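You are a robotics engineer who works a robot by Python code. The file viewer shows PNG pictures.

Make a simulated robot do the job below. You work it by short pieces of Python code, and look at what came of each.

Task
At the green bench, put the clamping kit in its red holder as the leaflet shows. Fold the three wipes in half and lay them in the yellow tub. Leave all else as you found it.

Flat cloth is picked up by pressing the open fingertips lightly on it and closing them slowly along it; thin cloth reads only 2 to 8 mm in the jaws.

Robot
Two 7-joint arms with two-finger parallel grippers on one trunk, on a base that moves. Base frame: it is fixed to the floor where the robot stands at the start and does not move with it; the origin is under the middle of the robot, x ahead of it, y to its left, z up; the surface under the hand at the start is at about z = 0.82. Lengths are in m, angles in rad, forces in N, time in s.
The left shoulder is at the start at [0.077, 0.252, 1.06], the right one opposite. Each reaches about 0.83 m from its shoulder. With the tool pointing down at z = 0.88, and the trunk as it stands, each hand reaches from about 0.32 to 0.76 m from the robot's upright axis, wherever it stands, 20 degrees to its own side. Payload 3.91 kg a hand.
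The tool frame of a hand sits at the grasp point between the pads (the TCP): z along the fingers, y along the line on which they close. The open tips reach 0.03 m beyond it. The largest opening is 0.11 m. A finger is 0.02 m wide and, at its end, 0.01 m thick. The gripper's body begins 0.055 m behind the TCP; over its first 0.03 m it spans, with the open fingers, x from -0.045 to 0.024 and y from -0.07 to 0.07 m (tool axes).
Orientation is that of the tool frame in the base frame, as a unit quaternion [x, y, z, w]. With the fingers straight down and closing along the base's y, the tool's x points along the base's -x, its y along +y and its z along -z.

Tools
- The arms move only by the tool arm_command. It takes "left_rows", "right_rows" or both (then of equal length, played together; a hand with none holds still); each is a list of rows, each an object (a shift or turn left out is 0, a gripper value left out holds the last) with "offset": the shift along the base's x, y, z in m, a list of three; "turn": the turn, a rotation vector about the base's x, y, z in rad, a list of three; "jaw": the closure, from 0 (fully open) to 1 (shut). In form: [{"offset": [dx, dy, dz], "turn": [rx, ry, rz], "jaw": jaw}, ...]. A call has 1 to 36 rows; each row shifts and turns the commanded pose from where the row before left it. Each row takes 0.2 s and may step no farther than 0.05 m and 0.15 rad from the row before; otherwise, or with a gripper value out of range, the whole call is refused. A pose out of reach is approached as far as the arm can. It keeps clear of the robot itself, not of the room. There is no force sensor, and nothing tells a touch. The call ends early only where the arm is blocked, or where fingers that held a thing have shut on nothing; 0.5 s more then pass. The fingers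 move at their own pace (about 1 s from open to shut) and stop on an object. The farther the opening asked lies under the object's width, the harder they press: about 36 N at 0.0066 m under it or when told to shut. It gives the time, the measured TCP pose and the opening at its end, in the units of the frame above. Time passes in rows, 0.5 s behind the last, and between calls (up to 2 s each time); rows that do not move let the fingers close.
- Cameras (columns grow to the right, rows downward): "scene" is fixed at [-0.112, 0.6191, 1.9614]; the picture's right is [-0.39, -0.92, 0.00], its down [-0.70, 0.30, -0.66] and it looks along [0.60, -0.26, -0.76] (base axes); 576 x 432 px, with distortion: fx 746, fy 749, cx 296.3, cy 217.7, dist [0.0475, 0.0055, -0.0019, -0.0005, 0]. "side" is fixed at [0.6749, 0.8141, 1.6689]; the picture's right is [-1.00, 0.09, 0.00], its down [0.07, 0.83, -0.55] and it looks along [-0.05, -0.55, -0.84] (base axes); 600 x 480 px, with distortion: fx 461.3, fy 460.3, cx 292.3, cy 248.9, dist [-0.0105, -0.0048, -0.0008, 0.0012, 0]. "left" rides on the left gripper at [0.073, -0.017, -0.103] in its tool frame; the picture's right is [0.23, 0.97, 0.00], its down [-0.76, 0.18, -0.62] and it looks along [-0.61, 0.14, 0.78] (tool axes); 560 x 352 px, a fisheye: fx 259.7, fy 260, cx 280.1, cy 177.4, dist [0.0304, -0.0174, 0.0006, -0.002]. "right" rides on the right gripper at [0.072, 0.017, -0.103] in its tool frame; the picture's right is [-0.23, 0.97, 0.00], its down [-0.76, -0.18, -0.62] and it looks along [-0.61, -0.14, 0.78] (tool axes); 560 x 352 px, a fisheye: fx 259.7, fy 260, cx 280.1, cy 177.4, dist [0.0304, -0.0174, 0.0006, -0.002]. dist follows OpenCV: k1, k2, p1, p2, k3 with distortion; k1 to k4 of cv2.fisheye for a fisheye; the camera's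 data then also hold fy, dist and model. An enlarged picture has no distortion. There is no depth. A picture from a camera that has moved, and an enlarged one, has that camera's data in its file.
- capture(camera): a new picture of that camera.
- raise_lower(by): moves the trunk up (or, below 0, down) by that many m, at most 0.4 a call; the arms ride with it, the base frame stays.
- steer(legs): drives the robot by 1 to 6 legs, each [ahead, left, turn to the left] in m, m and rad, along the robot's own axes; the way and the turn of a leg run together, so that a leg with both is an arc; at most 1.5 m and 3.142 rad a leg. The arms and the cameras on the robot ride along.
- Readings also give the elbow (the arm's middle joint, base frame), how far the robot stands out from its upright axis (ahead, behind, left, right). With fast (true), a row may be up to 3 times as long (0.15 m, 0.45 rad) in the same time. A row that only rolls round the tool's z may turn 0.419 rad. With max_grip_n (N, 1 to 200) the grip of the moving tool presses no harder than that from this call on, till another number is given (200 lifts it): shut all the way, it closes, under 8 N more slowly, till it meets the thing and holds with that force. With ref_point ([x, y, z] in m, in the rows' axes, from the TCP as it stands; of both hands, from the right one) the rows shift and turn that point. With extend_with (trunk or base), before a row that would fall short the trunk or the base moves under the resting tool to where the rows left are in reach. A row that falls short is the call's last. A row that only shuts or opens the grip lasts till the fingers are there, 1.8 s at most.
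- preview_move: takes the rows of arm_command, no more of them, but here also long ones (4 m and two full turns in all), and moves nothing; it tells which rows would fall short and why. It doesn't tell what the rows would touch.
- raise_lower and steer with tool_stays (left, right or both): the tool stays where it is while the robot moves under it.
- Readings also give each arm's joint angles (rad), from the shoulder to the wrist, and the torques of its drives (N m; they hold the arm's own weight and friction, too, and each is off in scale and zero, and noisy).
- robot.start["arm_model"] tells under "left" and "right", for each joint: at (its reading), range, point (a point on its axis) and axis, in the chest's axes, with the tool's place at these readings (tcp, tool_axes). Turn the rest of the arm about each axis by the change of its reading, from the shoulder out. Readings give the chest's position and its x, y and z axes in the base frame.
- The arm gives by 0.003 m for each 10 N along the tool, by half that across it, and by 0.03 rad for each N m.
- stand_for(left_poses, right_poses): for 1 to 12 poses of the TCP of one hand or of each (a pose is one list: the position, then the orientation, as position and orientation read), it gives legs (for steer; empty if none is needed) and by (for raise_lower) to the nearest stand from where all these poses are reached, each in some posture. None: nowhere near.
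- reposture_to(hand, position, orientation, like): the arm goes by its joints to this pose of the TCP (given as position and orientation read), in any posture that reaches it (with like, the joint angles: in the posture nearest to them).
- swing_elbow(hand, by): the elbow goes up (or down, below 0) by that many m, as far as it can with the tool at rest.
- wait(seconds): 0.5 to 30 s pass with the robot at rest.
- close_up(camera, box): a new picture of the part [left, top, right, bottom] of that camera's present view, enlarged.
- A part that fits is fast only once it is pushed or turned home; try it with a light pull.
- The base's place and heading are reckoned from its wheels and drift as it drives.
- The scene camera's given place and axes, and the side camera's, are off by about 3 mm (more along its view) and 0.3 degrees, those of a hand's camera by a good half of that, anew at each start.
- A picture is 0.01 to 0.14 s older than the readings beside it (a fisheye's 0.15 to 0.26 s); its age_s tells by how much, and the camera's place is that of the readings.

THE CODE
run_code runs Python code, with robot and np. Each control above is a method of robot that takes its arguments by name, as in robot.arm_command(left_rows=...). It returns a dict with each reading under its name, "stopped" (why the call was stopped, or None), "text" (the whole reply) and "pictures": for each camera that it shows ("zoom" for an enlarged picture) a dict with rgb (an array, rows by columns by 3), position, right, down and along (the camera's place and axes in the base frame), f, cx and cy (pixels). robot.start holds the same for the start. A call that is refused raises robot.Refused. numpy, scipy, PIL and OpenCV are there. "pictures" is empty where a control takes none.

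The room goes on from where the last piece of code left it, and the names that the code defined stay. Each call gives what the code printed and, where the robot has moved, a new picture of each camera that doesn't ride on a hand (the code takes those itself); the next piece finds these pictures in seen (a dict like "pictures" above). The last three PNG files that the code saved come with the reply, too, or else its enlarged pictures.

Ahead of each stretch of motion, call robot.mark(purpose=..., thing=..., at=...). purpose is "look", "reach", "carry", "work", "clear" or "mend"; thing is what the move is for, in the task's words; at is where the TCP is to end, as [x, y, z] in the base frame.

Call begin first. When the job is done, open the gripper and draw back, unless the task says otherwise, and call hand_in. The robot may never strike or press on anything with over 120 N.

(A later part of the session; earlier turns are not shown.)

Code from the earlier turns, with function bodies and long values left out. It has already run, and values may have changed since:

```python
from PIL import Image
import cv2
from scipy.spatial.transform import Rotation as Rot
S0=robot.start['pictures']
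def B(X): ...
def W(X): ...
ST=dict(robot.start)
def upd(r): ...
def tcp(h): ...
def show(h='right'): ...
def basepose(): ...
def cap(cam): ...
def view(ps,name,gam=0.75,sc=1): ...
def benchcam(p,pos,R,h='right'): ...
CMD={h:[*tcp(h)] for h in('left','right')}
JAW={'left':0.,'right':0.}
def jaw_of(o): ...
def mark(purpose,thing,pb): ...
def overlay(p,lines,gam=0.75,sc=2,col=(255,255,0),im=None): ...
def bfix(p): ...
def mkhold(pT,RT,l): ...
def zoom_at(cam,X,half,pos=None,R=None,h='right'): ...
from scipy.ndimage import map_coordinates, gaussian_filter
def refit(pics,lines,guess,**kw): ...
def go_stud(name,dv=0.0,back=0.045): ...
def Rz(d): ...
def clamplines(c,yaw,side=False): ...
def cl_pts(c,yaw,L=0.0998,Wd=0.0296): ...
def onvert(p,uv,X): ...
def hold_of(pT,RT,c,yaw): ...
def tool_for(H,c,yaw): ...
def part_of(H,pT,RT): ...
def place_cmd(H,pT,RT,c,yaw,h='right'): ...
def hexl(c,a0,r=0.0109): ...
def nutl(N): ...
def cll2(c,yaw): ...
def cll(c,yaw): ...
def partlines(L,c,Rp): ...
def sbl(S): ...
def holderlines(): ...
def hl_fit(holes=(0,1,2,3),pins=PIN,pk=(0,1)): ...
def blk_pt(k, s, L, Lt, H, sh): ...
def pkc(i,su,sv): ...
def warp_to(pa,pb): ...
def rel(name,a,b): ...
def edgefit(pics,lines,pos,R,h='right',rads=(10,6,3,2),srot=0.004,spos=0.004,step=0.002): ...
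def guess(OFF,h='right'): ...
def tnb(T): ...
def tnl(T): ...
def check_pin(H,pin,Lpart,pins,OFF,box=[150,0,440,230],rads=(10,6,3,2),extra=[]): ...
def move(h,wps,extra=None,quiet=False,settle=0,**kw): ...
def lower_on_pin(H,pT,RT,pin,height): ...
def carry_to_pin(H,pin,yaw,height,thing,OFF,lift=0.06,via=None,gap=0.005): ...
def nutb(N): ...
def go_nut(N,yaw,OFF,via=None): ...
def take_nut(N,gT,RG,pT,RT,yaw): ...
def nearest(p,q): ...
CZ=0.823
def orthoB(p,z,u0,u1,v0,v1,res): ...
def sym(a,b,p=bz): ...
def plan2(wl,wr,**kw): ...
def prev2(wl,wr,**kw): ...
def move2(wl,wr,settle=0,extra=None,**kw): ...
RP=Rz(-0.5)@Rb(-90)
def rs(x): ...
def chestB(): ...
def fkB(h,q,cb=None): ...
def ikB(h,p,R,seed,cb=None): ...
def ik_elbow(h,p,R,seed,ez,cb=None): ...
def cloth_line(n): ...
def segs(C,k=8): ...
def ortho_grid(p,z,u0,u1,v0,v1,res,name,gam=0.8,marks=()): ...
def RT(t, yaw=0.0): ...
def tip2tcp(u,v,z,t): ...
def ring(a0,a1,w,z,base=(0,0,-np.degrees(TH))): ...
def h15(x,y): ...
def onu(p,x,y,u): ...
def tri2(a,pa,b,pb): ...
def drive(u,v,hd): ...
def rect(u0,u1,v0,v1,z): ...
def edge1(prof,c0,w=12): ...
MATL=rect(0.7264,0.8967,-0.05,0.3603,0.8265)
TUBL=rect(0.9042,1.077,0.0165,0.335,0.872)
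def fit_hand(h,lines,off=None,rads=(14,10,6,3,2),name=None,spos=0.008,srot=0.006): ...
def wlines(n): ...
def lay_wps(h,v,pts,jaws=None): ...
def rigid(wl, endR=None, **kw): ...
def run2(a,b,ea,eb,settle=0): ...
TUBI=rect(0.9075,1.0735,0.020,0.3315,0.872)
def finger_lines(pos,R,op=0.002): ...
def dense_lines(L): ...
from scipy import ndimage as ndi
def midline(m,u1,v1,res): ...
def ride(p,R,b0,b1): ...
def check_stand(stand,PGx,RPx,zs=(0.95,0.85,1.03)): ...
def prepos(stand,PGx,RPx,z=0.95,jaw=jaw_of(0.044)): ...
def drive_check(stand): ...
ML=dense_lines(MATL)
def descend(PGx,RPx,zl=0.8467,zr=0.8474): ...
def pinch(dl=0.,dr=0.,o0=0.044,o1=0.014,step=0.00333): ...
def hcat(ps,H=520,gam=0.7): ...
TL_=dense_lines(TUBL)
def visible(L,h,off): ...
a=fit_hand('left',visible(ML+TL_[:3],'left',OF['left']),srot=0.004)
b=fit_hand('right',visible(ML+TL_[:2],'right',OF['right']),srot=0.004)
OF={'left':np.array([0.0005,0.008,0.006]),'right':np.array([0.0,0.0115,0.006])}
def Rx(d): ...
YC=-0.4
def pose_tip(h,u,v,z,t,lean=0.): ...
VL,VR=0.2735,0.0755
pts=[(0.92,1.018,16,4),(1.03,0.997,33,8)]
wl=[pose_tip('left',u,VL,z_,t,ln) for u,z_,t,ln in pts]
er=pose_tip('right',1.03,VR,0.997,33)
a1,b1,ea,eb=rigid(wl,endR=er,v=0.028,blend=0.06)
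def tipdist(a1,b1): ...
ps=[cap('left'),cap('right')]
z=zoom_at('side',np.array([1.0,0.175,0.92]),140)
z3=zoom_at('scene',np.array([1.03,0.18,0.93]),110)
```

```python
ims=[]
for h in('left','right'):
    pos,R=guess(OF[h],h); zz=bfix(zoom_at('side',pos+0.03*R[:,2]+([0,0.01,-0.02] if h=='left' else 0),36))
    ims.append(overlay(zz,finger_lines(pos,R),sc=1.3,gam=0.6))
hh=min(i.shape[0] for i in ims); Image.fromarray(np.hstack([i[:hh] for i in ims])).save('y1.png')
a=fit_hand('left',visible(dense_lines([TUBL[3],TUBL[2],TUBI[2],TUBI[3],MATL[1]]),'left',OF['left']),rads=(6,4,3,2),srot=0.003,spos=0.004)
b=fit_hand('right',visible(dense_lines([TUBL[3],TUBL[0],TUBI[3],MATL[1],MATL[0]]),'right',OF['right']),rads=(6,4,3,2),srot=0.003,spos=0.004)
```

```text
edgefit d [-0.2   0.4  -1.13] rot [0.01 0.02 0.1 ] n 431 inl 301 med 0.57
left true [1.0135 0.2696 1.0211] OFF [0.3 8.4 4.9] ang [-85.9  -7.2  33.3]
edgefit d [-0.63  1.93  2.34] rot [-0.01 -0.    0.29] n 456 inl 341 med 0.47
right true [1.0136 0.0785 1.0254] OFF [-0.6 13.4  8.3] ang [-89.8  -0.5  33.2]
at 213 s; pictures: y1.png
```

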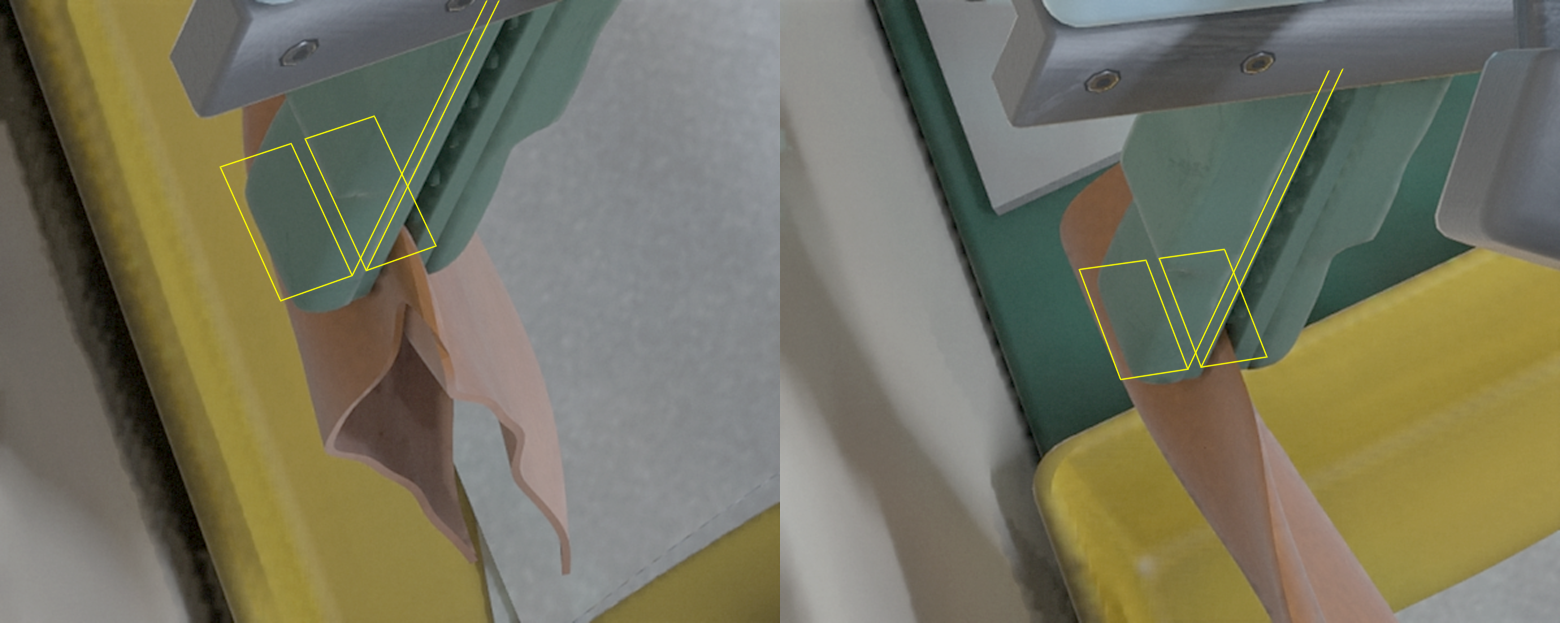

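```python
cur={h:CMD[h][0]+0.03*CMD[h][1][:,2]+OF[h] for h in OF}
OF={'left':np.array([-0.001,0.009,0.005]),'right':np.array([-0.001,0.012,0.006])}
VL,VR=0.2735,0.075
rest=[(1.041,0.962,35),(1.040,0.938,34),(1.005,0.897,26),(0.972,0.868,18),(0.946,0.847,10)]
wl=[pose_tip('left',u,VL,z_,t,8) for u,z_,t in rest]; er=pose_tip('right',0.941,VR,0.847,10)
a1,b1,ea,eb=rigid(wl,endR=er,v=0.016,blend=0.03); tipdist(a1,b1)
mark('carry','orange wipe',ea[0]+OF['left'])
run2(a1,b1,ea,eb,settle=1)
ps=[cap('left'),cap('right')]; view(ps,'z1.png',0.7,1.5)
z=zoom_at('side',np.array([0.99,0.175,0.86]),140); o=ortho_grid(bfix(z),0.833,0.87,1.11,-0.02,0.37,0.0004,'z2.png')
```

```text
[(0.1977, 0.001), (0.1977, 0.001), (0.1977, 0.001), (0.1977, 0.0), (0.1977, 0.0), (0.1977, 0.0), (0.1977, -0.0), (0.1977, -0.0), (0.1977, -0.0), (0.1977, -0.0), (0.1977, -0.0), (0.1977, -0.0), (0.1977, -0.0), (0.1977, 0.0)]
left t=216.1 tcp [0.9412 0.2595 0.8716] yaw/tilt/roll [-89.4  -7.8  10.2] open 0.0023 elbow [0.64 0.39 1.06] q [ 2.14  0.14 -1.61  1.    1.38 -1.48 -0.94]
   vs cmd mm [-0.7 -0.9  0.3]
right t=216.1 tcp [0.9366 0.0631 0.8707] yaw/tilt/roll [-90.9  -0.4  10.2] open 0.002 elbow [ 0.77 -0.21  1.09] q [ 2.24  0.37 -1.76  1.37 -1.61  1.38 -0.32]
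   vs cmd mm [-0.2  0.   0.2]
at 216 s; pictures: scene, side, z1.png, z2.png
```

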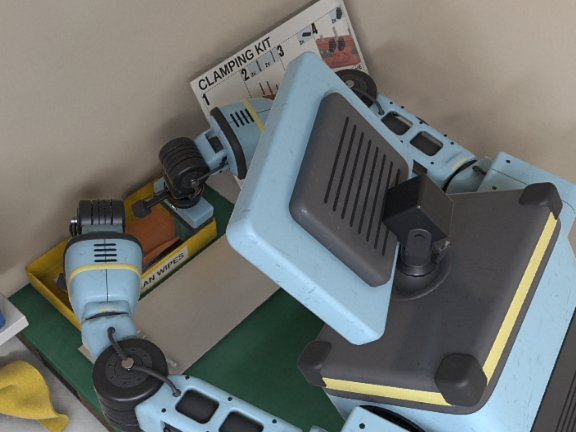

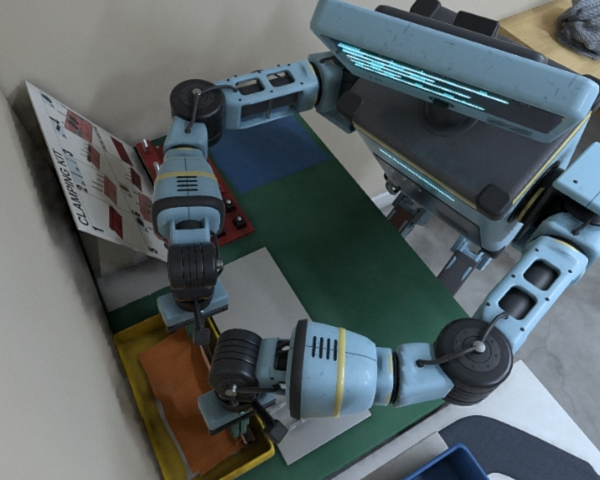

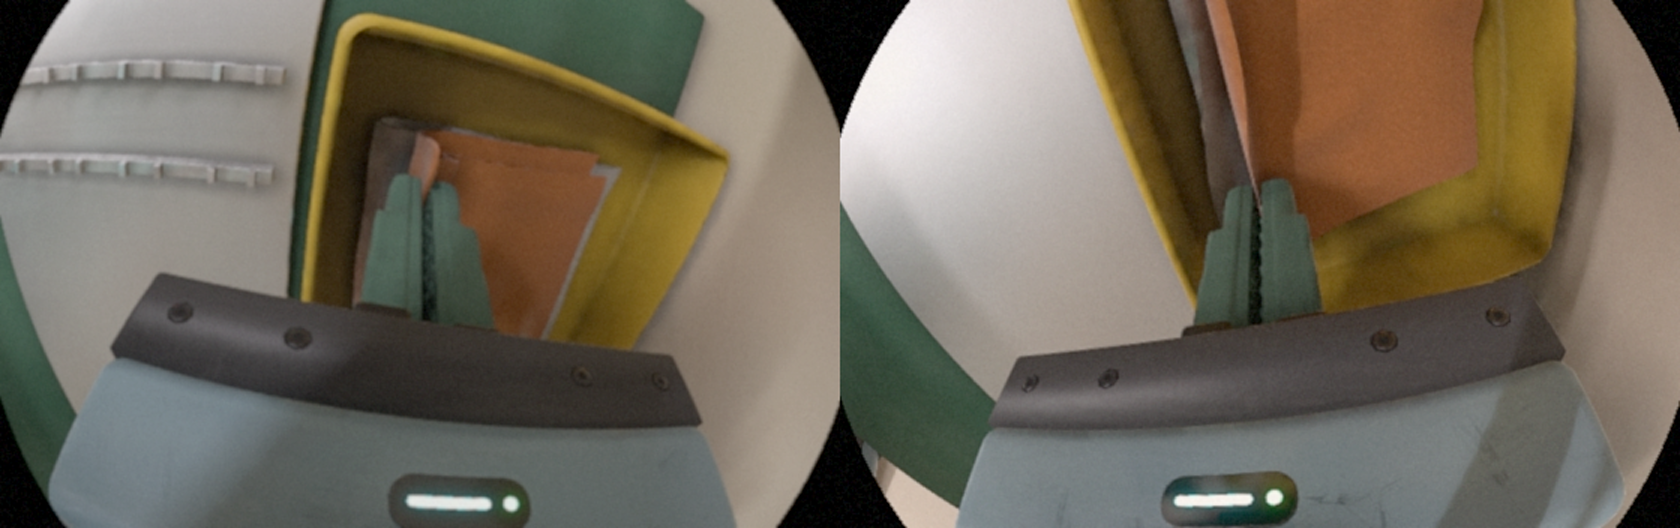

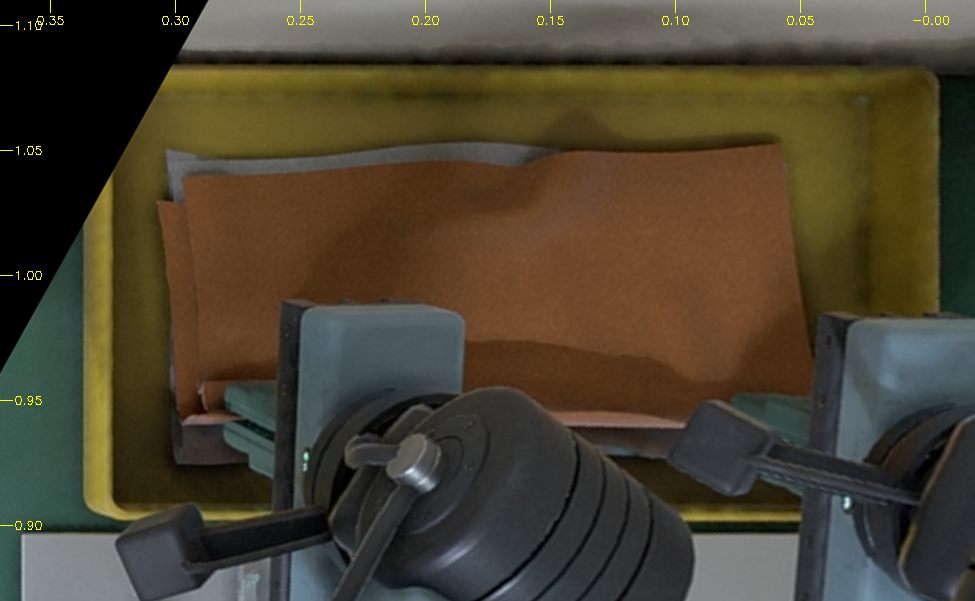

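```python
def release(wl,wr,name):
    mark('clear',name,wl[-1][0]+OF['left'])
    jo=jaw_of(0.015)
    rows=[{'offset':[float(x) for x in W([0.002,0,0.001])],'jaw':jo},{'offset':[float(x) for x in W([0.0,0,0.002])]},{'offset':[float(x) for x in W([0.0,0,0.004])]}]
    old={h:(CMD[h][0].copy(),JAW[h]) for h in OF}
    for h in OF: CMD[h][0]=CMD[h][0]+[0.002,0,0.007]; JAW[h]=jo
    a2,b2,ea,eb=plan2(wl,wr,v=0.025)
    if not run2(rows+a2,rows+b2,ea,eb,settle=1):
        for h in OF: CMD[h][0],JAW[h]=old[h]
wl=[pose_tip('left',0.945,VL,0.89,10,6),pose_tip('left',0.925,VL,0.935,8,0)]; wr=[pose_tip('right',0.940,VR,0.89,10),pose_tip('right',0.925,VR,0.935,8)]
release(wl,wr,'orange wipe')
ps=[cap('left'),cap('right')]; view(ps,'aa1.png',0.7,1.5)
z=zoom_at('side',np.array([0.99,0.175,0.86]),140); o=ortho_grid(bfix(z),0.833,0.87,1.11,-0.02,0.37,0.0004,'aa2.png',gam=0.65)
```

```text
left t=218.6 tcp [0.9217 0.2645 0.96  ] yaw/tilt/roll [-91.   -0.1   8. ] open 0.0154 elbow [0.63 0.42 1.1 ] q [ 2.25  0.23 -1.5   1.06  1.54 -1.6  -0.98]
   vs cmd mm [-0.1 -0.   0.3]
right t=218.6 tcp [0.9219 0.0631 0.9596] yaw/tilt/roll [-91.   -0.3   8.2] open 0.0151 elbow [ 0.76 -0.21  1.14] q [ 2.39  0.38 -1.7   1.37 -1.46  1.53 -0.34]
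   vs cmd mm [0.1 0.1 0.9]
at 219 s; pictures: scene, side, aa1.png, aa2.png
```

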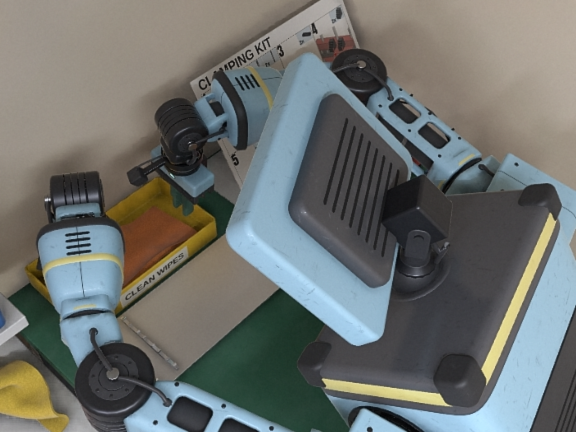

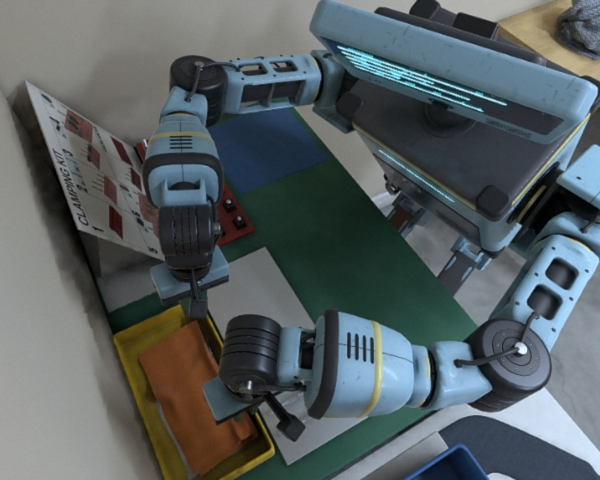

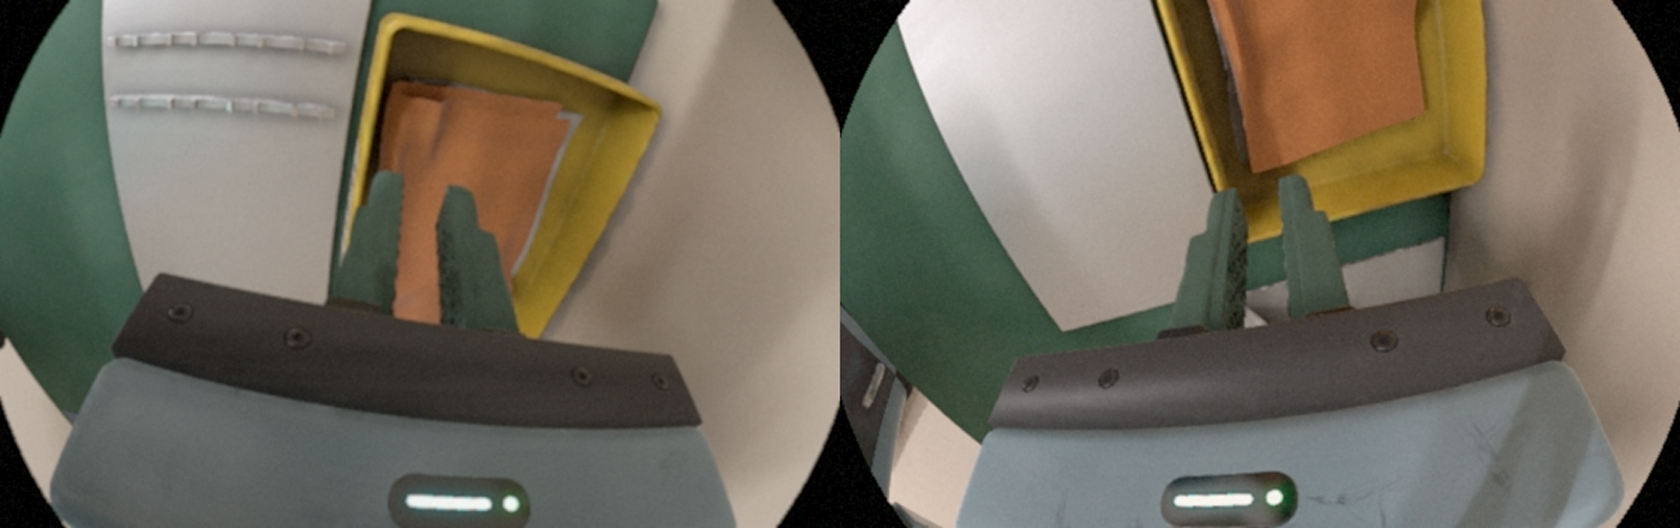

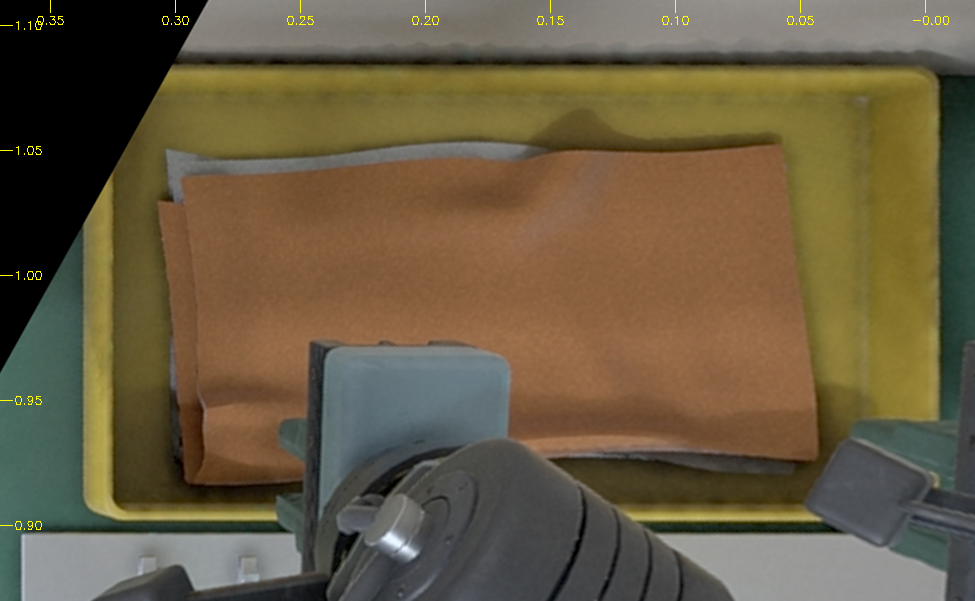

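```python
zb_=bfix(zoom_at('side',np.array([0.585,-0.335,0.823]),85))
o=orthoB(zb_,CZ,0.42,0.75,-0.52,-0.17,0.0004).astype(float)
o_s=bfix(S0['side']); o0=orthoB(o_s,CZ,0.42,0.75,-0.52,-0.17,0.0004).astype(float)
sm=gaussian_filter(o0,(2,2,0)); m=(sm[...,2]-sm[...,1])>8
lab,n=ndi.label(ndi.binary_opening(m,iterations=4)); m=ndi.binary_fill_holes(lab==np.argmax(np.bincount(lab.ravel())[1:])+1)
cb_,ab_=midline(m,0.75,-0.17,0.0004)
cs,_=cv2.findContours(m.astype(np.uint8),cv2.RETR_EXTERNAL,cv2.CHAIN_APPROX_NONE)
ims=[]
for oo in(o0,o):
    im=np.ascontiguousarray((255*(oo/255).clip(0,1)**0.7).astype(np.uint8)); cv2.drawContours(im,cs,-1,(0,255,255),1); ims.append(im)
Image.fromarray(np.hstack(ims)).save('bb1.png')
PGb={'left':np.array([0.585,-0.236,0.8535]),'right':np.array([0.584,-0.425,0.8535])}
for st in[(0.12,0.10,-35),(0.14,0.08,-35),(0.16,0.08,-40),(0.2,0.08,-45)]: check_stand(st,PGb,RP,zs=(0.95,0.85,1.04))
```

```text
area 0.06271872 centre [ 0.586  -0.3365] rect [ 0.256   0.2612 -0.72  ] moment angle -1.09
  v -0.115 near -0.1275 far 0.1238 mid -0.0018
  v -0.1 near -0.1258 far 0.1235 mid -0.0011
  v -0.05 near -0.1223 far 0.1257 mid 0.0017
  v 0 near -0.1249 far 0.1304 mid 0.0028
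  v 0.05 near -0.1238 far 0.1263 mid 0.0012
  v 0.1 near -0.1284 far 0.1221 mid -0.0031
  v 0.115 near -0.1311 far 0.1210 mid -0.0050
  side edges at the middle -0.1291 0.125
stand (0.12, 0.1, -35)
   left 0mm el(0.60 0.07 1.10) wr(0.57 -0.01) q[ 2.2  0.1 -1.5  1.2  1.6 -1.7  0.1]
        0mm el(0.60 0.07 1.05) wr(0.57 -0.01) q[ 2.1  0.1 -1.6  1.2  1.5 -1.6  0.1]
        0mm el(0.58 0.06 1.15) wr(0.57 -0.01) q[ 2.4  0.  -1.4  1.   1.7 -1.8  0.1]
   right 0mm el(0.28 -0.38 1.11) wr(0.68 -0.16) q[ 2.3  0.2 -1.7  0.8 -1.4  1.6 -1.6]
        0mm el(0.28 -0.38 1.06) wr(0.68 -0.16) q[ 2.2  0.2 -1.7  0.8 -1.5  1.5 -1.6]
        0mm el(0.30 -0.34 1.15) wr(0.68 -0.16) q[ 2.4  0.1 -1.6  0.5 -1.4  1.8 -1.7]
stand (0.14, 0.08, -35)
   left 0mm el(0.63 0.07 1.10) wr(0.55 -0.00) q[ 2.2  0.1 -1.5  1.3  1.7 -1.7  0.2]
        0mm el(0.63 0.07 1.05) wr(0.55 -0.00) q[ 2.1  0.2 -1.6  1.4  1.5 -1.6  0.2]
        0mm el(0.61 0.06 1.15) wr(0.55 -0.00) q[ 2.4  0.1 -1.4  1.2  1.7 -1.8  0.2]
   right 0mm el(0.28 -0.42 1.12) wr(0.65 -0.16) q[ 2.3  0.3 -1.7  1.  -1.4  1.6 -1.5]
        0mm el(0.28 -0.42 1.07) wr(0.65 -0.16) q[ 2.2  0.3 -1.7  1.1 -1.5  1.5 -1.5]
        0mm el(0.29 -0.40 1.16) wr(0.65 -0.16) q[ 2.4  0.3 -1.6  0.9 -1.4  1.8 -1.6]
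stand (0.16, 0.08, -40)
   left 0mm el(0.67 0.06 1.10) wr(0.53 0.03) q[ 2.2  0.3 -1.5  1.5  1.7 -1.7  0.4]
        0mm el(0.67 0.06 1.05) wr(0.53 0.03) q[ 2.1  0.3 -1.6  1.5  1.5 -1.6  0.4]
        0mm el(0.66 0.05 1.14) wr(0.53 0.03) q[ 2.4  0.2 -1.4  1.4  1.8 -1.8  0.3]
   right 0mm el(0.28 -0.41 1.12) wr(0.65 -0.11) q[ 2.3  0.2 -1.7  1.  -1.4  1.6 -1.5]
        0mm el(0.28 -0.41 1.07) wr(0.65 -0.11) q[ 2.2  0.2 -1.7  1.  -1.5  1.5 -1.5]
        0mm el(0.29 -0.38 1.16) wr(0.65 -0.11) q[ 2.4  0.2 -1.6  0.8 -1.4  1.8 -1.6]
stand (0.2, 0.08, -45)
   left 0mm el(0.72 0.04 1.10) wr(0.50 0.05) q[ 2.2  0.4 -1.5  1.7  1.7 -1.7  0.5]
        0mm el(0.72 0.04 1.05) wr(0.50 0.05) q[ 2.1  0.4 -1.6  1.7  1.5 -1.6  0.6]
        0mm el(0.71 0.03 1.14) wr(0.50 0.05) q[ 2.4  0.3 -1.4  1.6  1.8 -1.8  0.5]
   right 0mm el(0.28 -0.41 1.12) wr(0.63 -0.09) q[ 2.3  0.2 -1.6  1.1 -1.4  1.6 -1.5]
        0mm el(0.28 -0.42 1.07) wr(0.63 -0.09) q[ 2.2  0.2 -1.7  1.1 -1.5  1.5 -1.5]
        0mm el(0.28 -0.39 1.16) wr(0.63 -0.09) q[ 2.4  0.2 -1.6  0.9 -1.3  1.8 -1.6]
at 219 s; pictures: bb1.png
```

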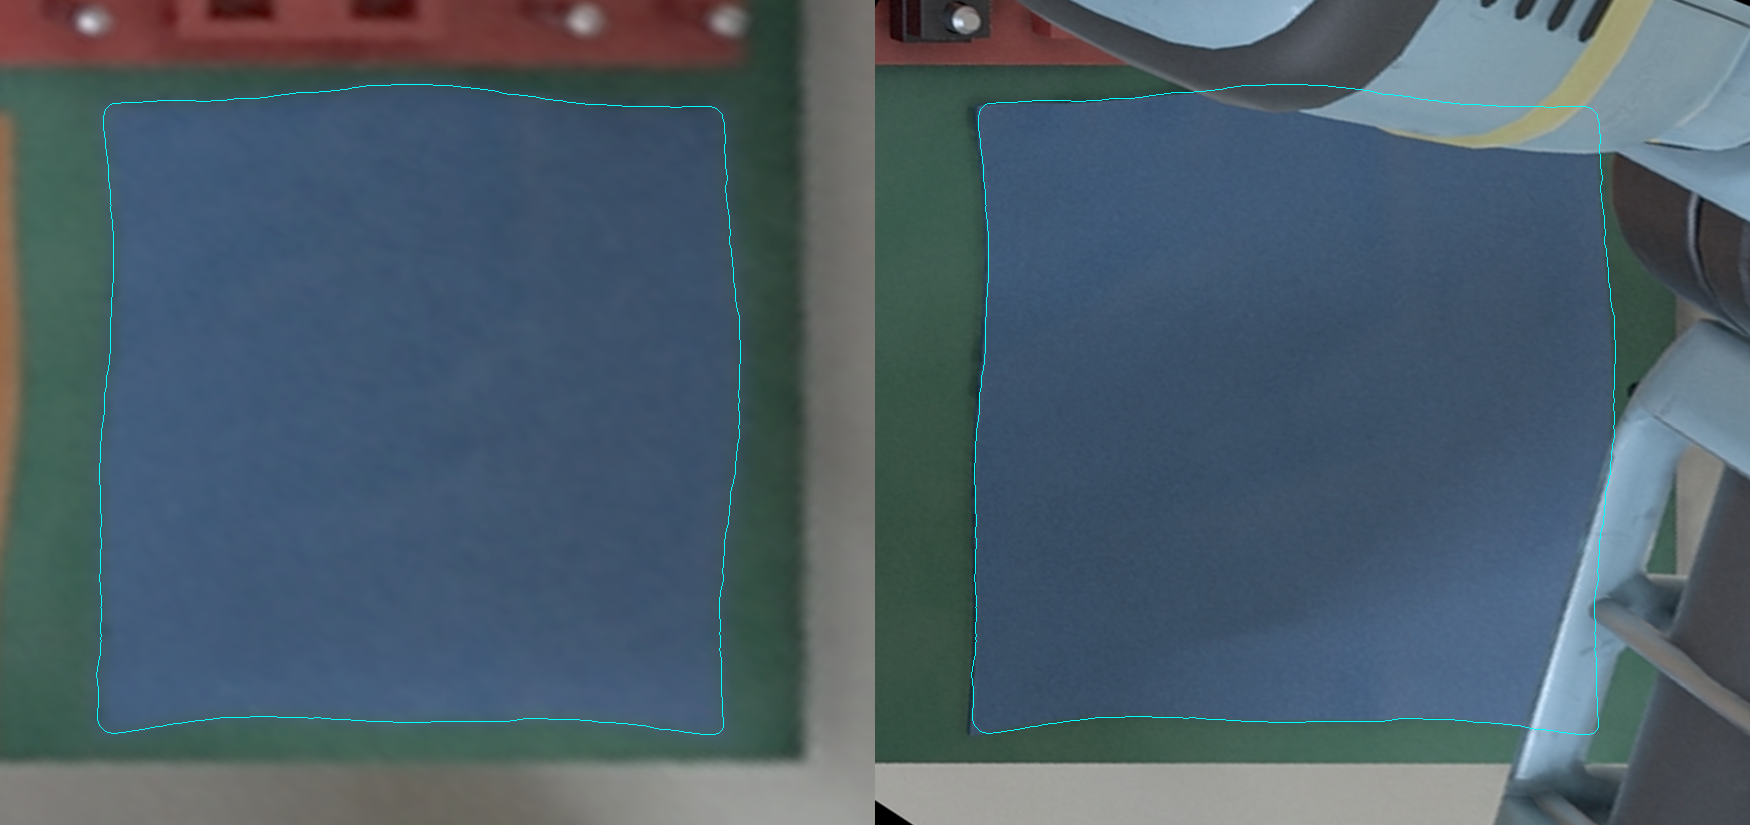

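```python
STUDS=[(0.8586,-0.144,0.956),(0.8586,-0.234,0.956),(0.8586,-0.324,0.906),(0.8586,-0.414,0.906)]
def body_spheres(h,q=None,pose=None,cb=None,op=0.044):
    q=np.array(ST[h+'_joint angles']) if q is None else q
    p,R,pts=fkB(h,q,cb)
    if pose is not None: p,R=pose
    S=[(pts[3],0.07,'elbow')]+[(pts[3]+(pts[5]-pts[3])*s,0.06,'fore') for s in(0.25,0.45,0.65)]+[(pts[5],0.055,'wrist')]+[(pts[1]+(pts[3]-pts[1])*s,0.055,'upper') for s in(0.3,0.6)]
    for y in(-1,1):
        for z_ in(0.022,0,-0.03): S.append((p+R@[0,y*(op/2+0.007),z_],0.012,'finger'))
        for x in(-0.014,0.014): S.append((p+R@[x,y*0.06,-0.066],0.014,'body'))
    S.append((p+R@[-0.03,0,-0.12],0.022,'box')); S.append((p+R@[0.078,0,-0.11],0.025,'cam'))
    return S
def clearance(S):
    out={}
    for c,r_,n in S:
        d={'wall':c[1]+0.492-r_,'back':1.085-c[0]-r_}
        d['stud']=min(np.linalg.norm(c-[s[0],s[1],min(c[2],s[2])])-0.007-r_ for s in STUDS)
        A=np.array([0.883,0.82]);D=np.array([0.152,0.26]); t=np.clip((c[[0,2]]-A)@D/(D@D),0,1); e=A+t*D
        d['leaflet']=np.linalg.norm(c-[e[0],min(c[1],-0.063),e[1]])-r_
        d['holder']=np.linalg.norm(c-np.clip(c,[0.726,-0.459,0.8],[0.876,-0.099,0.868]))-r_
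        d['tub']=np.linalg.norm(c-np.clip(c,[0.904,0.016,0.8],[1.077,0.335,0.872]))-r_
        d['shelf']=np.linalg.norm(c-np.clip(c,[0.76,0.45,1.12],[1.2,1.2,1.28]))-r_
        for k,v_ in d.items():
            if k not in out or v_<out[k][0]: out[k]=(v_,n)
    return out
def legs_for(stands,b0=None):
    b=np.array(basepose() if b0 is None else b0); legs=[]; poses=[]
    for s_ in stands:
        th=np.radians(s_[2]-b[2]); d=Rz(-b[2])[:2,:2]@(np.array(s_[:2])-b[:2])
        Vf=lambda t:np.array([[np.sin(t),-(1-np.cos(t))],[1-np.cos(t),np.sin(t)]])/th
        if abs(th)>1e-4: d=np.linalg.solve(Vf(th),d)
        legs.append([float(d[0]),float(d[1]),float(th)])
        for s in np.linspace(0,1,21):
            e=Rz(b[2])[:2,:2]@((Vf(th*s)@d) if abs(th)>1e-4 else d*s); poses.append((b[0]+e[0],b[1]+e[1],b[2]+np.degrees(th*s)))
        b=np.array(s_)
    return legs,poses
def sweep(stands,S,b0=None):
    b0=basepose() if b0 is None else b0; legs,poses=legs_for(stands,b0); best={}
    for b in poses:
        for k,v_ in clearance([(ride(c,np.eye(3),b0,b)[0],r_,n) for c,r_,n in S]).items():
            if k not in best or v_[0]<best[k][0]: best[k]=(*v_,np.round(b,2))
    print(stands,np.round(legs,3).tolist()); 
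    for k,v_ in best.items(): print('    %s %.3f %s at %s'%(k,*v_))
    return legs
S=[(c+OF[h],r_,h[0]+'-'+n) for h in OF for c,r_,n in body_spheres(h,pose=tcp(h),op=0.015)]
for st in[[(0.15,0.11,-38)],[(0.19,0.06,0),(0.15,0.11,-38)]]: sweep(st,S)
PGb={'left':np.array([0.5845,-0.2365,0.8535]),'right':np.array([0.5835,-0.428,0.8535])}
for st in[(0.15,0.11,-38),(0.17,0.11,-41),(0.19,0.11,-43)]: check_stand(st,PGb,RP,zs=(0.95,0.85,1.0))
```

```text
[(0.15, 0.11, -38)] [[-0.17, 0.047, -0.894]]
    wall 0.027 r-elbow at [  0.16   0.1  -32.88]
    back 0.097 l-body at [0.28 0.03 8.08]
    stud -0.003 r-finger at [ 0.23  0.05 -7.28]
    leaflet 0.044 r-finger at [0.27 0.03 2.96]
    holder 0.061 l-finger at [  0.18   0.08 -25.2 ]
    tub 0.057 l-finger at [ 0.29  0.03 10.64]
    shelf 0.030 l-fore at [ 0.3   0.03 13.2 ]
[(0.19, 0.06, 0), (0.15, 0.11, -38)] [[-0.107, 0.042, -0.23], [-0.055, 0.035, -0.663]]
    wall 0.029 r-elbow at [  0.15   0.11 -38.  ]
    back 0.100 r-body at [ 0.3   0.03 13.2 ]
    stud 0.039 l-finger at [  0.16   0.09 -26.6 ]
    leaflet 0.086 r-finger at [0.23 0.05 5.28]
    holder 0.061 l-finger at [  0.16   0.09 -26.6 ]
    tub 0.057 l-finger at [ 0.3   0.03 13.2 ]
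    shelf 0.030 l-fore at [ 0.3   0.03 13.2 ]
stand (0.15, 0.11, -38)
   left 0mm el(0.63 0.07 1.10) wr(0.56 -0.01) q[ 2.2  0.1 -1.5  1.3  1.6 -1.7  0.3]
        0mm el(0.64 0.07 1.05) wr(0.56 -0.01) q[ 2.1  0.1 -1.6  1.3  1.5 -1.6  0.3]
        0mm el(0.63 0.06 1.12) wr(0.56 -0.01) q[ 2.3  0.1 -1.4  1.2  1.7 -1.8  0.2]
   right 0mm el(0.28 -0.38 1.11) wr(0.67 -0.16) q[ 2.3  0.2 -1.7  0.8 -1.4  1.6 -1.6]
        0mm el(0.28 -0.38 1.06) wr(0.67 -0.16) q[ 2.2  0.3 -1.7  0.9 -1.5  1.5 -1.6]
        0mm el(0.29 -0.37 1.14) wr(0.67 -0.16) q[ 2.4  0.2 -1.6  0.8 -1.4  1.7 -1.7]
stand (0.17, 0.11, -41)
   left 0mm el(0.67 0.06 1.10) wr(0.54 0.01) q[ 2.2  0.2 -1.5  1.4  1.7 -1.7  0.4]
        0mm el(0.67 0.06 1.05) wr(0.54 0.01) q[ 2.1  0.2 -1.6  1.4  1.5 -1.6  0.4]
        0mm el(0.66 0.06 1.12) wr(0.54 0.01) q[ 2.3  0.2 -1.4  1.3  1.7 -1.8  0.3]
   right 0mm el(0.28 -0.38 1.11) wr(0.66 -0.13) q[ 2.3  0.2 -1.7  0.9 -1.4  1.6 -1.6]
        0mm el(0.28 -0.39 1.06) wr(0.66 -0.13) q[ 2.2  0.2 -1.7  0.9 -1.5  1.5 -1.6]
        0mm el(0.29 -0.37 1.14) wr(0.66 -0.13) q[ 2.4  0.2 -1.6  0.8 -1.4  1.7 -1.7]
stand (0.19, 0.11, -43)
   left 0mm el(0.69 0.05 1.10) wr(0.52 0.02) q[ 2.2  0.2 -1.5  1.5  1.7 -1.7  0.4]
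        0mm el(0.69 0.05 1.05) wr(0.52 0.02) q[ 2.1  0.2 -1.6  1.5  1.5 -1.6  0.4]
        0mm el(0.68 0.05 1.12) wr(0.52 0.02) q[ 2.3  0.2 -1.4  1.4  1.7 -1.8  0.4]
   right 0mm el(0.28 -0.39 1.12) wr(0.65 -0.13) q[ 2.3  0.2 -1.7  1.  -1.4  1.6 -1.6]
        0mm el(0.28 -0.39 1.07) wr(0.65 -0.13) q[ 2.2  0.3 -1.7  1.  -1.5  1.5 -1.6]
        0mm el(0.28 -0.38 1.14) wr(0.65 -0.13) q[ 2.4  0.2 -1.6  0.9 -1.4  1.7 -1.6]
at 219 s; pictures: none, as the robot has not moved
```

```python
STb=(0.15,0.11,-38)
legs=sweep([(0.18,0.06,0),STb],S)
mark('reach','blue wipe',PGb['left'])
def drive_legs(legs):
    r=upd(robot.steer(legs=legs))
    for h in('left','right'): CMD[h]=[*tcp(h)]; show(h)
    print('base',np.round(basepose(),4))
    if r.get('stopped') or 'bump' in r['text']: print(r['text'])
    return r
r=drive_legs(legs)
ps=[cap('left'),cap('right')]; view(ps,'cc1.png',0.7,1.5)
```

```text
[(0.18, 0.06, 0), (0.15, 0.11, -38)] [[-0.117, 0.043, -0.23], [-0.045, 0.038, -0.663]]
    wall 0.029 r-elbow at [  0.15   0.11 -38.  ]
    back 0.100 r-body at [ 0.3   0.03 13.2 ]
    stud 0.042 l-finger at [  0.16   0.09 -26.6 ]
    leaflet 0.089 r-finger at [0.23 0.04 5.94]
    holder 0.061 l-finger at [  0.16   0.09 -26.6 ]
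    tub 0.057 l-finger at [ 0.3   0.03 13.2 ]
    shelf 0.030 l-fore at [ 0.3   0.03 13.2 ]
left t=221.8 tcp [ 0.7219 -0.2237  0.9602] yaw/tilt/roll [-141.9   -0.1    8.1] open 0.0154 elbow [0.66 0.1  1.1 ] q [ 2.25  0.23 -1.5   1.07  1.54 -1.6  -0.98]
right t=221.8 tcp [ 0.5661 -0.3507  0.9595] yaw/tilt/roll [-141.9   -0.3    8.2] open 0.0151 elbow [ 0.25 -0.4   1.14] q [ 2.39  0.38 -1.7   1.37 -1.46  1.53 -0.34]
base [  0.1566   0.1146 -37.6242]
at 222 s; pictures: scene, side, cc1.png
```

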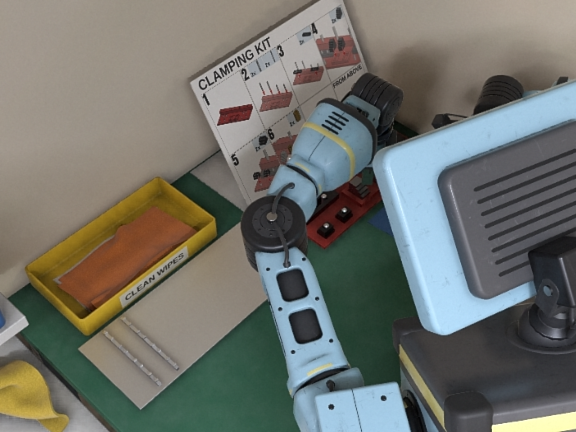

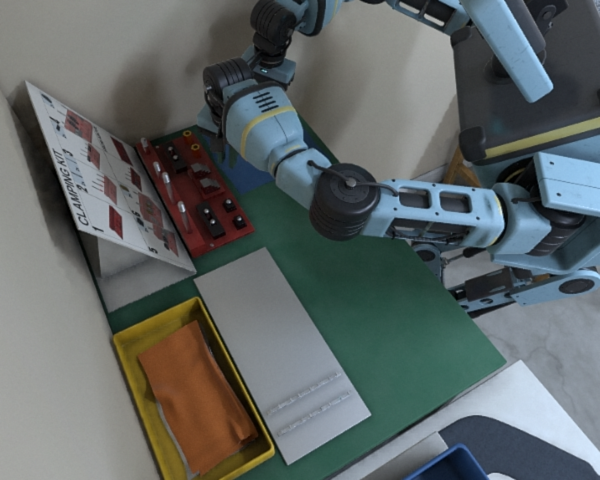

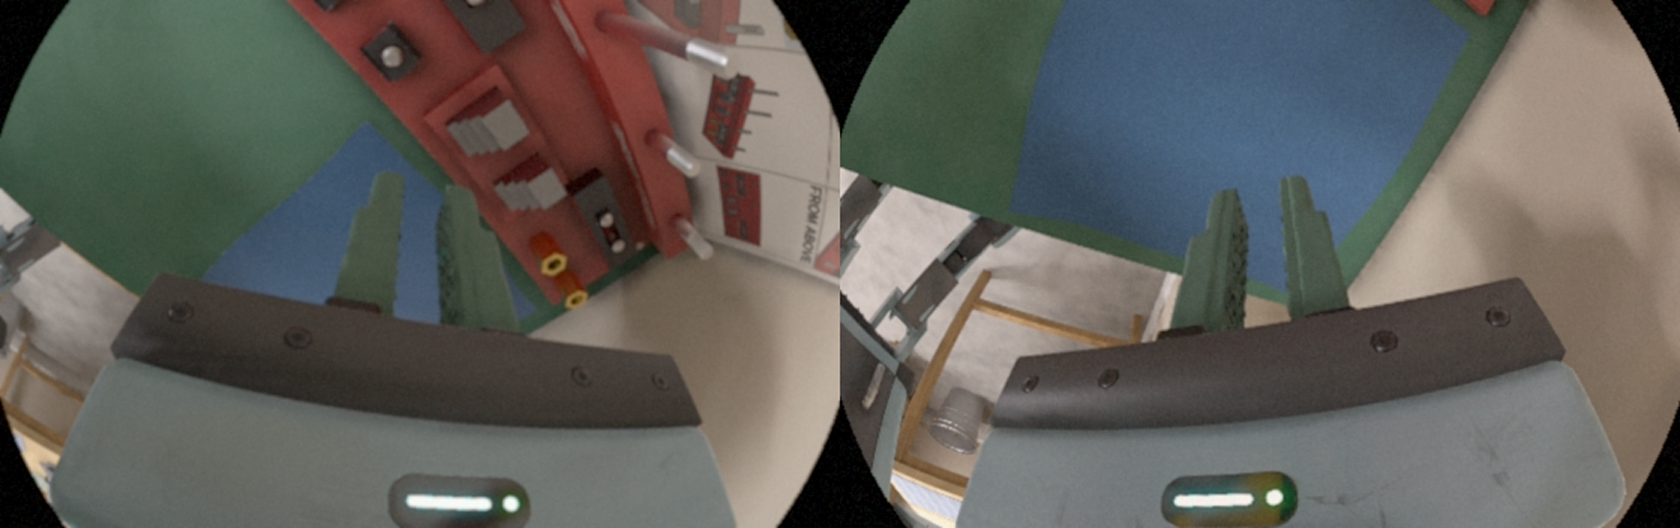

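```python
Cb=cs[0][:,0,:].astype(float); Cb=np.c_[0.75-Cb[:,1]*0.0004,-0.17-Cb[:,0]*0.0004,np.full(len(Cb),CZ)]
Lb=segs(Cb,10)
TAB=dense_lines([np.array([[0.4452,0.1,0.8225],[0.4452,-0.49,0.8225]]),np.array([[0.45,-0.4915,0.8225],[0.72,-0.4915,0.8225]])])
HLD=dense_lines([np.array([[0.7262,-0.459,0.8225],[0.7262,-0.099,0.8225]])])
b=fit_hand('right',Lb+visible(TAB,'right',OF['right']),off=np.array([-0.002,0.005,0.005]),srot=0.005)
a=fit_hand('left',Lb,off=np.array([0.0,0.004,0.005]),srot=0.004,spos=0.005)
Image.fromarray(np.vstack([a[3],b[3]])).save('dd1.png')
```

```text
edgefit d [ 3.82  2.88 -0.14] rot [0.24 0.04 0.37] n 605 inl 561 med 0.27
right true [ 0.5679 -0.3428  0.9644] OFF [1.8 7.9 4.9] ang [-141.    -0.4    8. ]
edgefit d [-12.66   1.35  -1.14] rot [-0.02  0.06 -0.1 ] n 230 inl 172 med 0.64
left true [ 0.7092 -0.2183  0.9641] OFF [-12.7   5.4   3.9] ang [-141.5   -0.     8.1]
at 222 s; pictures: dd1.png
```

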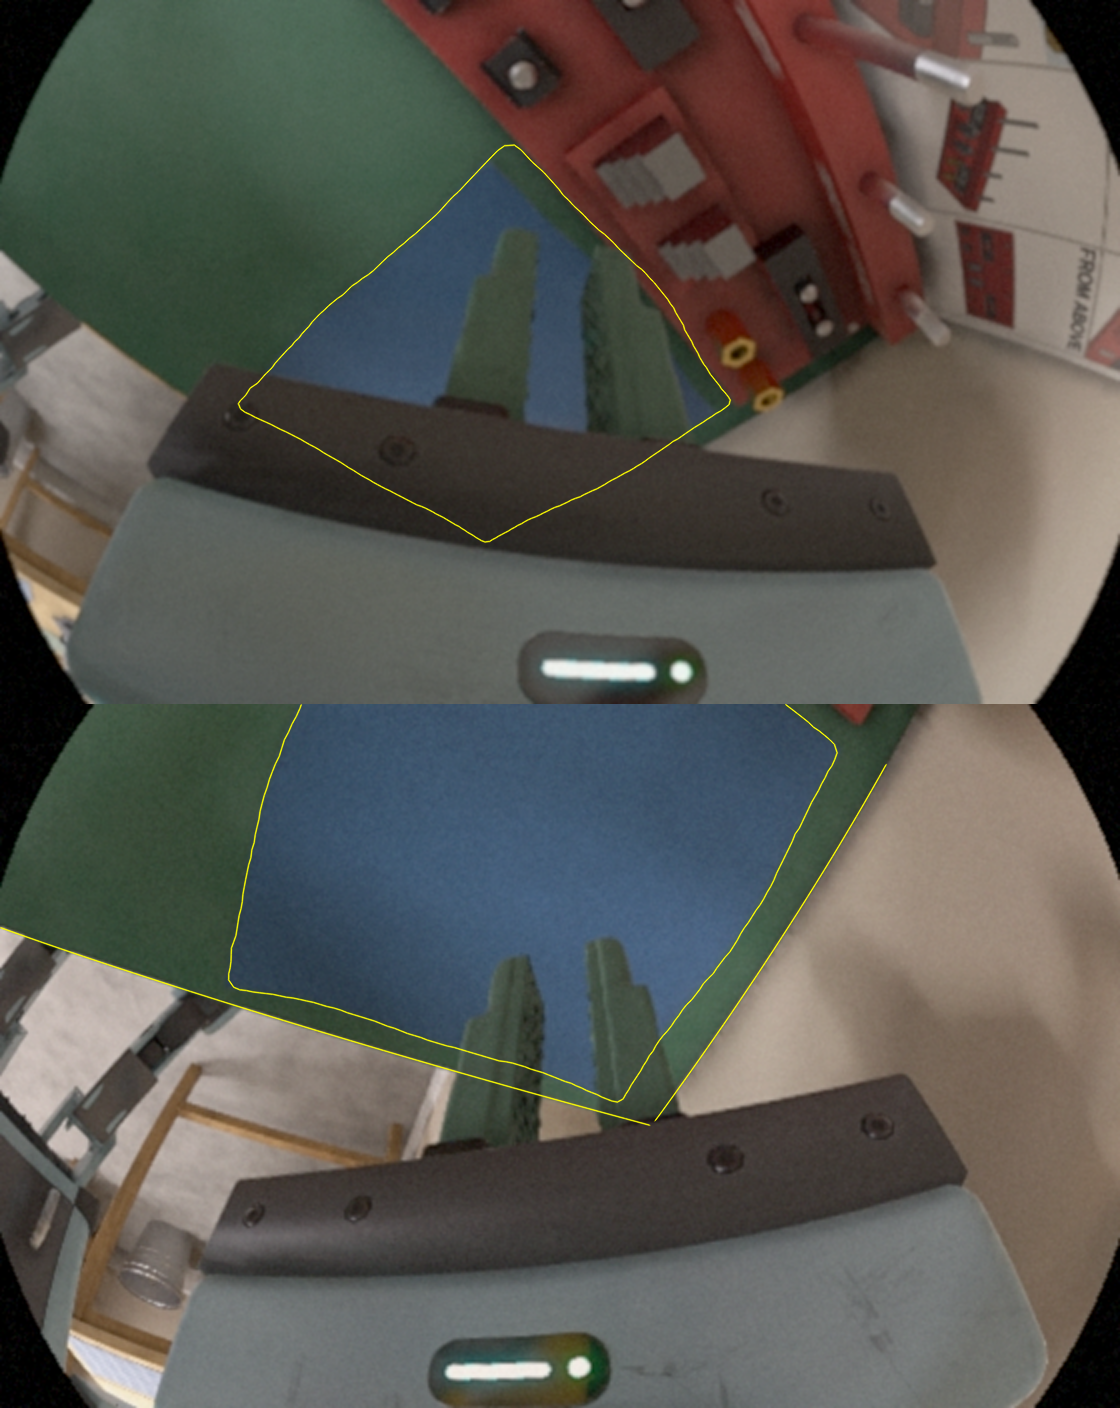

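```python
a=fit_hand('left',[l for l in Lb if l[0,1]>-0.33]+HLD+visible(TAB[:1],'left',OF['left']),off=np.array([0.004,0.006,0.005]),rads=(5,4,3,2),srot=0.004,spos=0.004)
OF={'left':a[2].copy(),'right':b[2].copy()}
PGb={'left':np.array([0.5845,-0.2355,0.8535]),'right':np.array([0.5835,-0.426,0.8535])}
RPb=Rz(-0.6)@RP
def path_clear(a1,b1,op=0.044):
    best={}
    for h,rows in(('left',a1),('right',b1)):
        p,R=CMD[h][0].copy(),CMD[h][1].copy(); q=np.array(ST[h+'_joint angles'])
        for k,r_ in enumerate(rows):
            p=p+B(r_.get('offset',[0,0,0])); R=Rot.from_rotvec(B(r_.get('turn',[0,0,0]))).as_matrix()@R
            q=ikB(h,p,R,q)[0]
            for kk,v_ in clearance([(c+OF[h],r2,h[0]+'-'+n) for c,r2,n in body_spheres(h,q,(p,R),op=op)]).items():
                if kk not in best or v_[0]<best[kk][0]: best[kk]=(*v_,k)
        print(h,'end elbow',np.round(fkB(h,q)[2][3]+OF[h],3))
    print(' | '.join('%s %.3f %s row %d'%(k,*v_) for k,v_ in best.items()))
jo=jaw_of(0.044)
wl=[(np.array([0.62,-0.232,0.945])-OF['left'],Rz(-12)@RPb,jo),(np.array([0.5845,-0.2355,0.885])-OF['left'],RPb)]
wr=[(np.array([0.58,-0.410,0.945])-OF['right'],Rz(-12)@RPb,jo),(np.array([0.5835,-0.424,0.885])-OF['right'],RPb)]
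a1,b1,ea,eb=plan2(wl,wr,v=0.03); path_clear(a1,b1); print(len(a1),robot.preview_move(left_rows=a1,right_rows=b1)['text'])
```

```text
edgefit d [-0.06  1.07  3.21] rot [0.03 0.06 0.26] n 453 inl 373 med 0.28
left true [ 0.7258 -0.2166  0.9684] OFF [3.9 7.1 8.2] ang [-141.1   -0.     8. ]
left end elbow [0.638 0.068 1.069]
right end elbow [ 0.278 -0.38   1.085]
wall 0.013 r-wrist row 9 | back 0.291 l-cam row 0 | stud 0.100 l-finger row 0 | leaflet 0.177 l-finger row 0 | holder 0.062 l-finger row 2 | tub 0.261 l-elbow row 9 | shelf 0.291 l-elbow row 0
10 every row is in reach
at 222 s; pictures: scene, side
```

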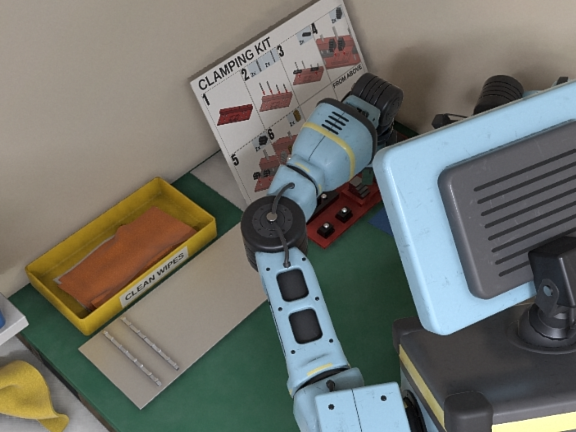

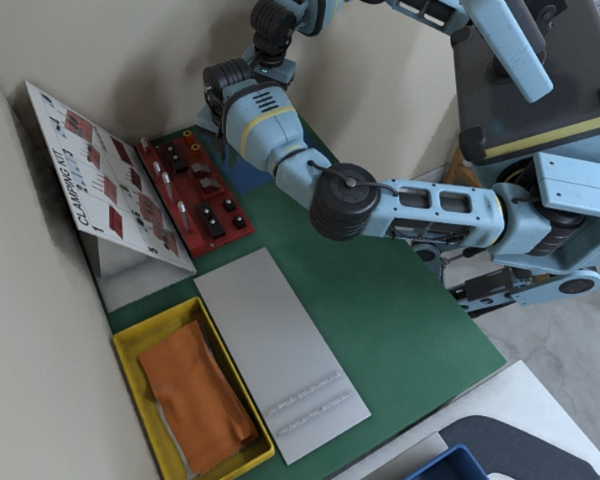

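```python
mark('reach','blue wipe',PGb['left'])
run2(a1,b1,ea,eb,settle=2)
TABv=dense_lines([np.array([[0.4452,-0.1,0.8225],[0.4452,-0.49,0.8225]]),np.array([[0.45,-0.4915,0.8225],[0.72,-0.4915,0.8225]])])
a=fit_hand('left',[l for l in Lb if l[0,1]>-0.31]+visible(HLD+TAB[:1],'left',OF['left']),rads=(6,4,3,2),srot=0.003,spos=0.004)
b=fit_hand('right',[l for l in Lb if l[0,1]<-0.33]+visible(TABv,'right',OF['right']),rads=(6,4,3,2),srot=0.003,spos=0.004)
Image.fromarray(np.vstack([a[3],b[3]])).save('ee1.png')
z=zoom_at('side',np.array([0.55,-0.38,1.0]),110); view([z],'ee2.png',0.7,1.4)
```

```text
left t=224.3 tcp [ 0.5803 -0.2427  0.8771] yaw/tilt/roll [-91.2  -0.    0.3] open 0.0444 elbow [0.63 0.06 1.06] q [ 2.12  0.1  -1.53  1.28  1.54 -1.6   0.25]
   vs cmd mm [-0.2 -0.1  0.3]
right t=224.3 tcp [ 0.5812 -0.4318  0.8797] yaw/tilt/roll [-91.1  -0.1   0.1] open 0.0441 elbow [ 0.28 -0.39  1.08] q [ 2.2   0.3  -1.68  0.92 -1.47  1.53 -1.6 ]
   vs cmd mm [-0.5  0.1 -0.4]
edgefit d [-2.29 -0.77 -3.66] rot [-0.08  0.04  0.24] n 456 inl 404 med 0.34
left true [ 0.582  -0.2364  0.8816] OFF [1.7 6.3 4.5] ang [-90.4   0.    0.2]
edgefit d [3.1  1.66 1.65] rot [0.17 0.07 0.23] n 399 inl 331 med 0.35
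right true [ 0.5861 -0.4223  0.8862] OFF [4.9 9.5 6.5] ang [-90.3  -0.2   0. ]
at 224 s; pictures: scene, side, ee1.png, ee2.png
```

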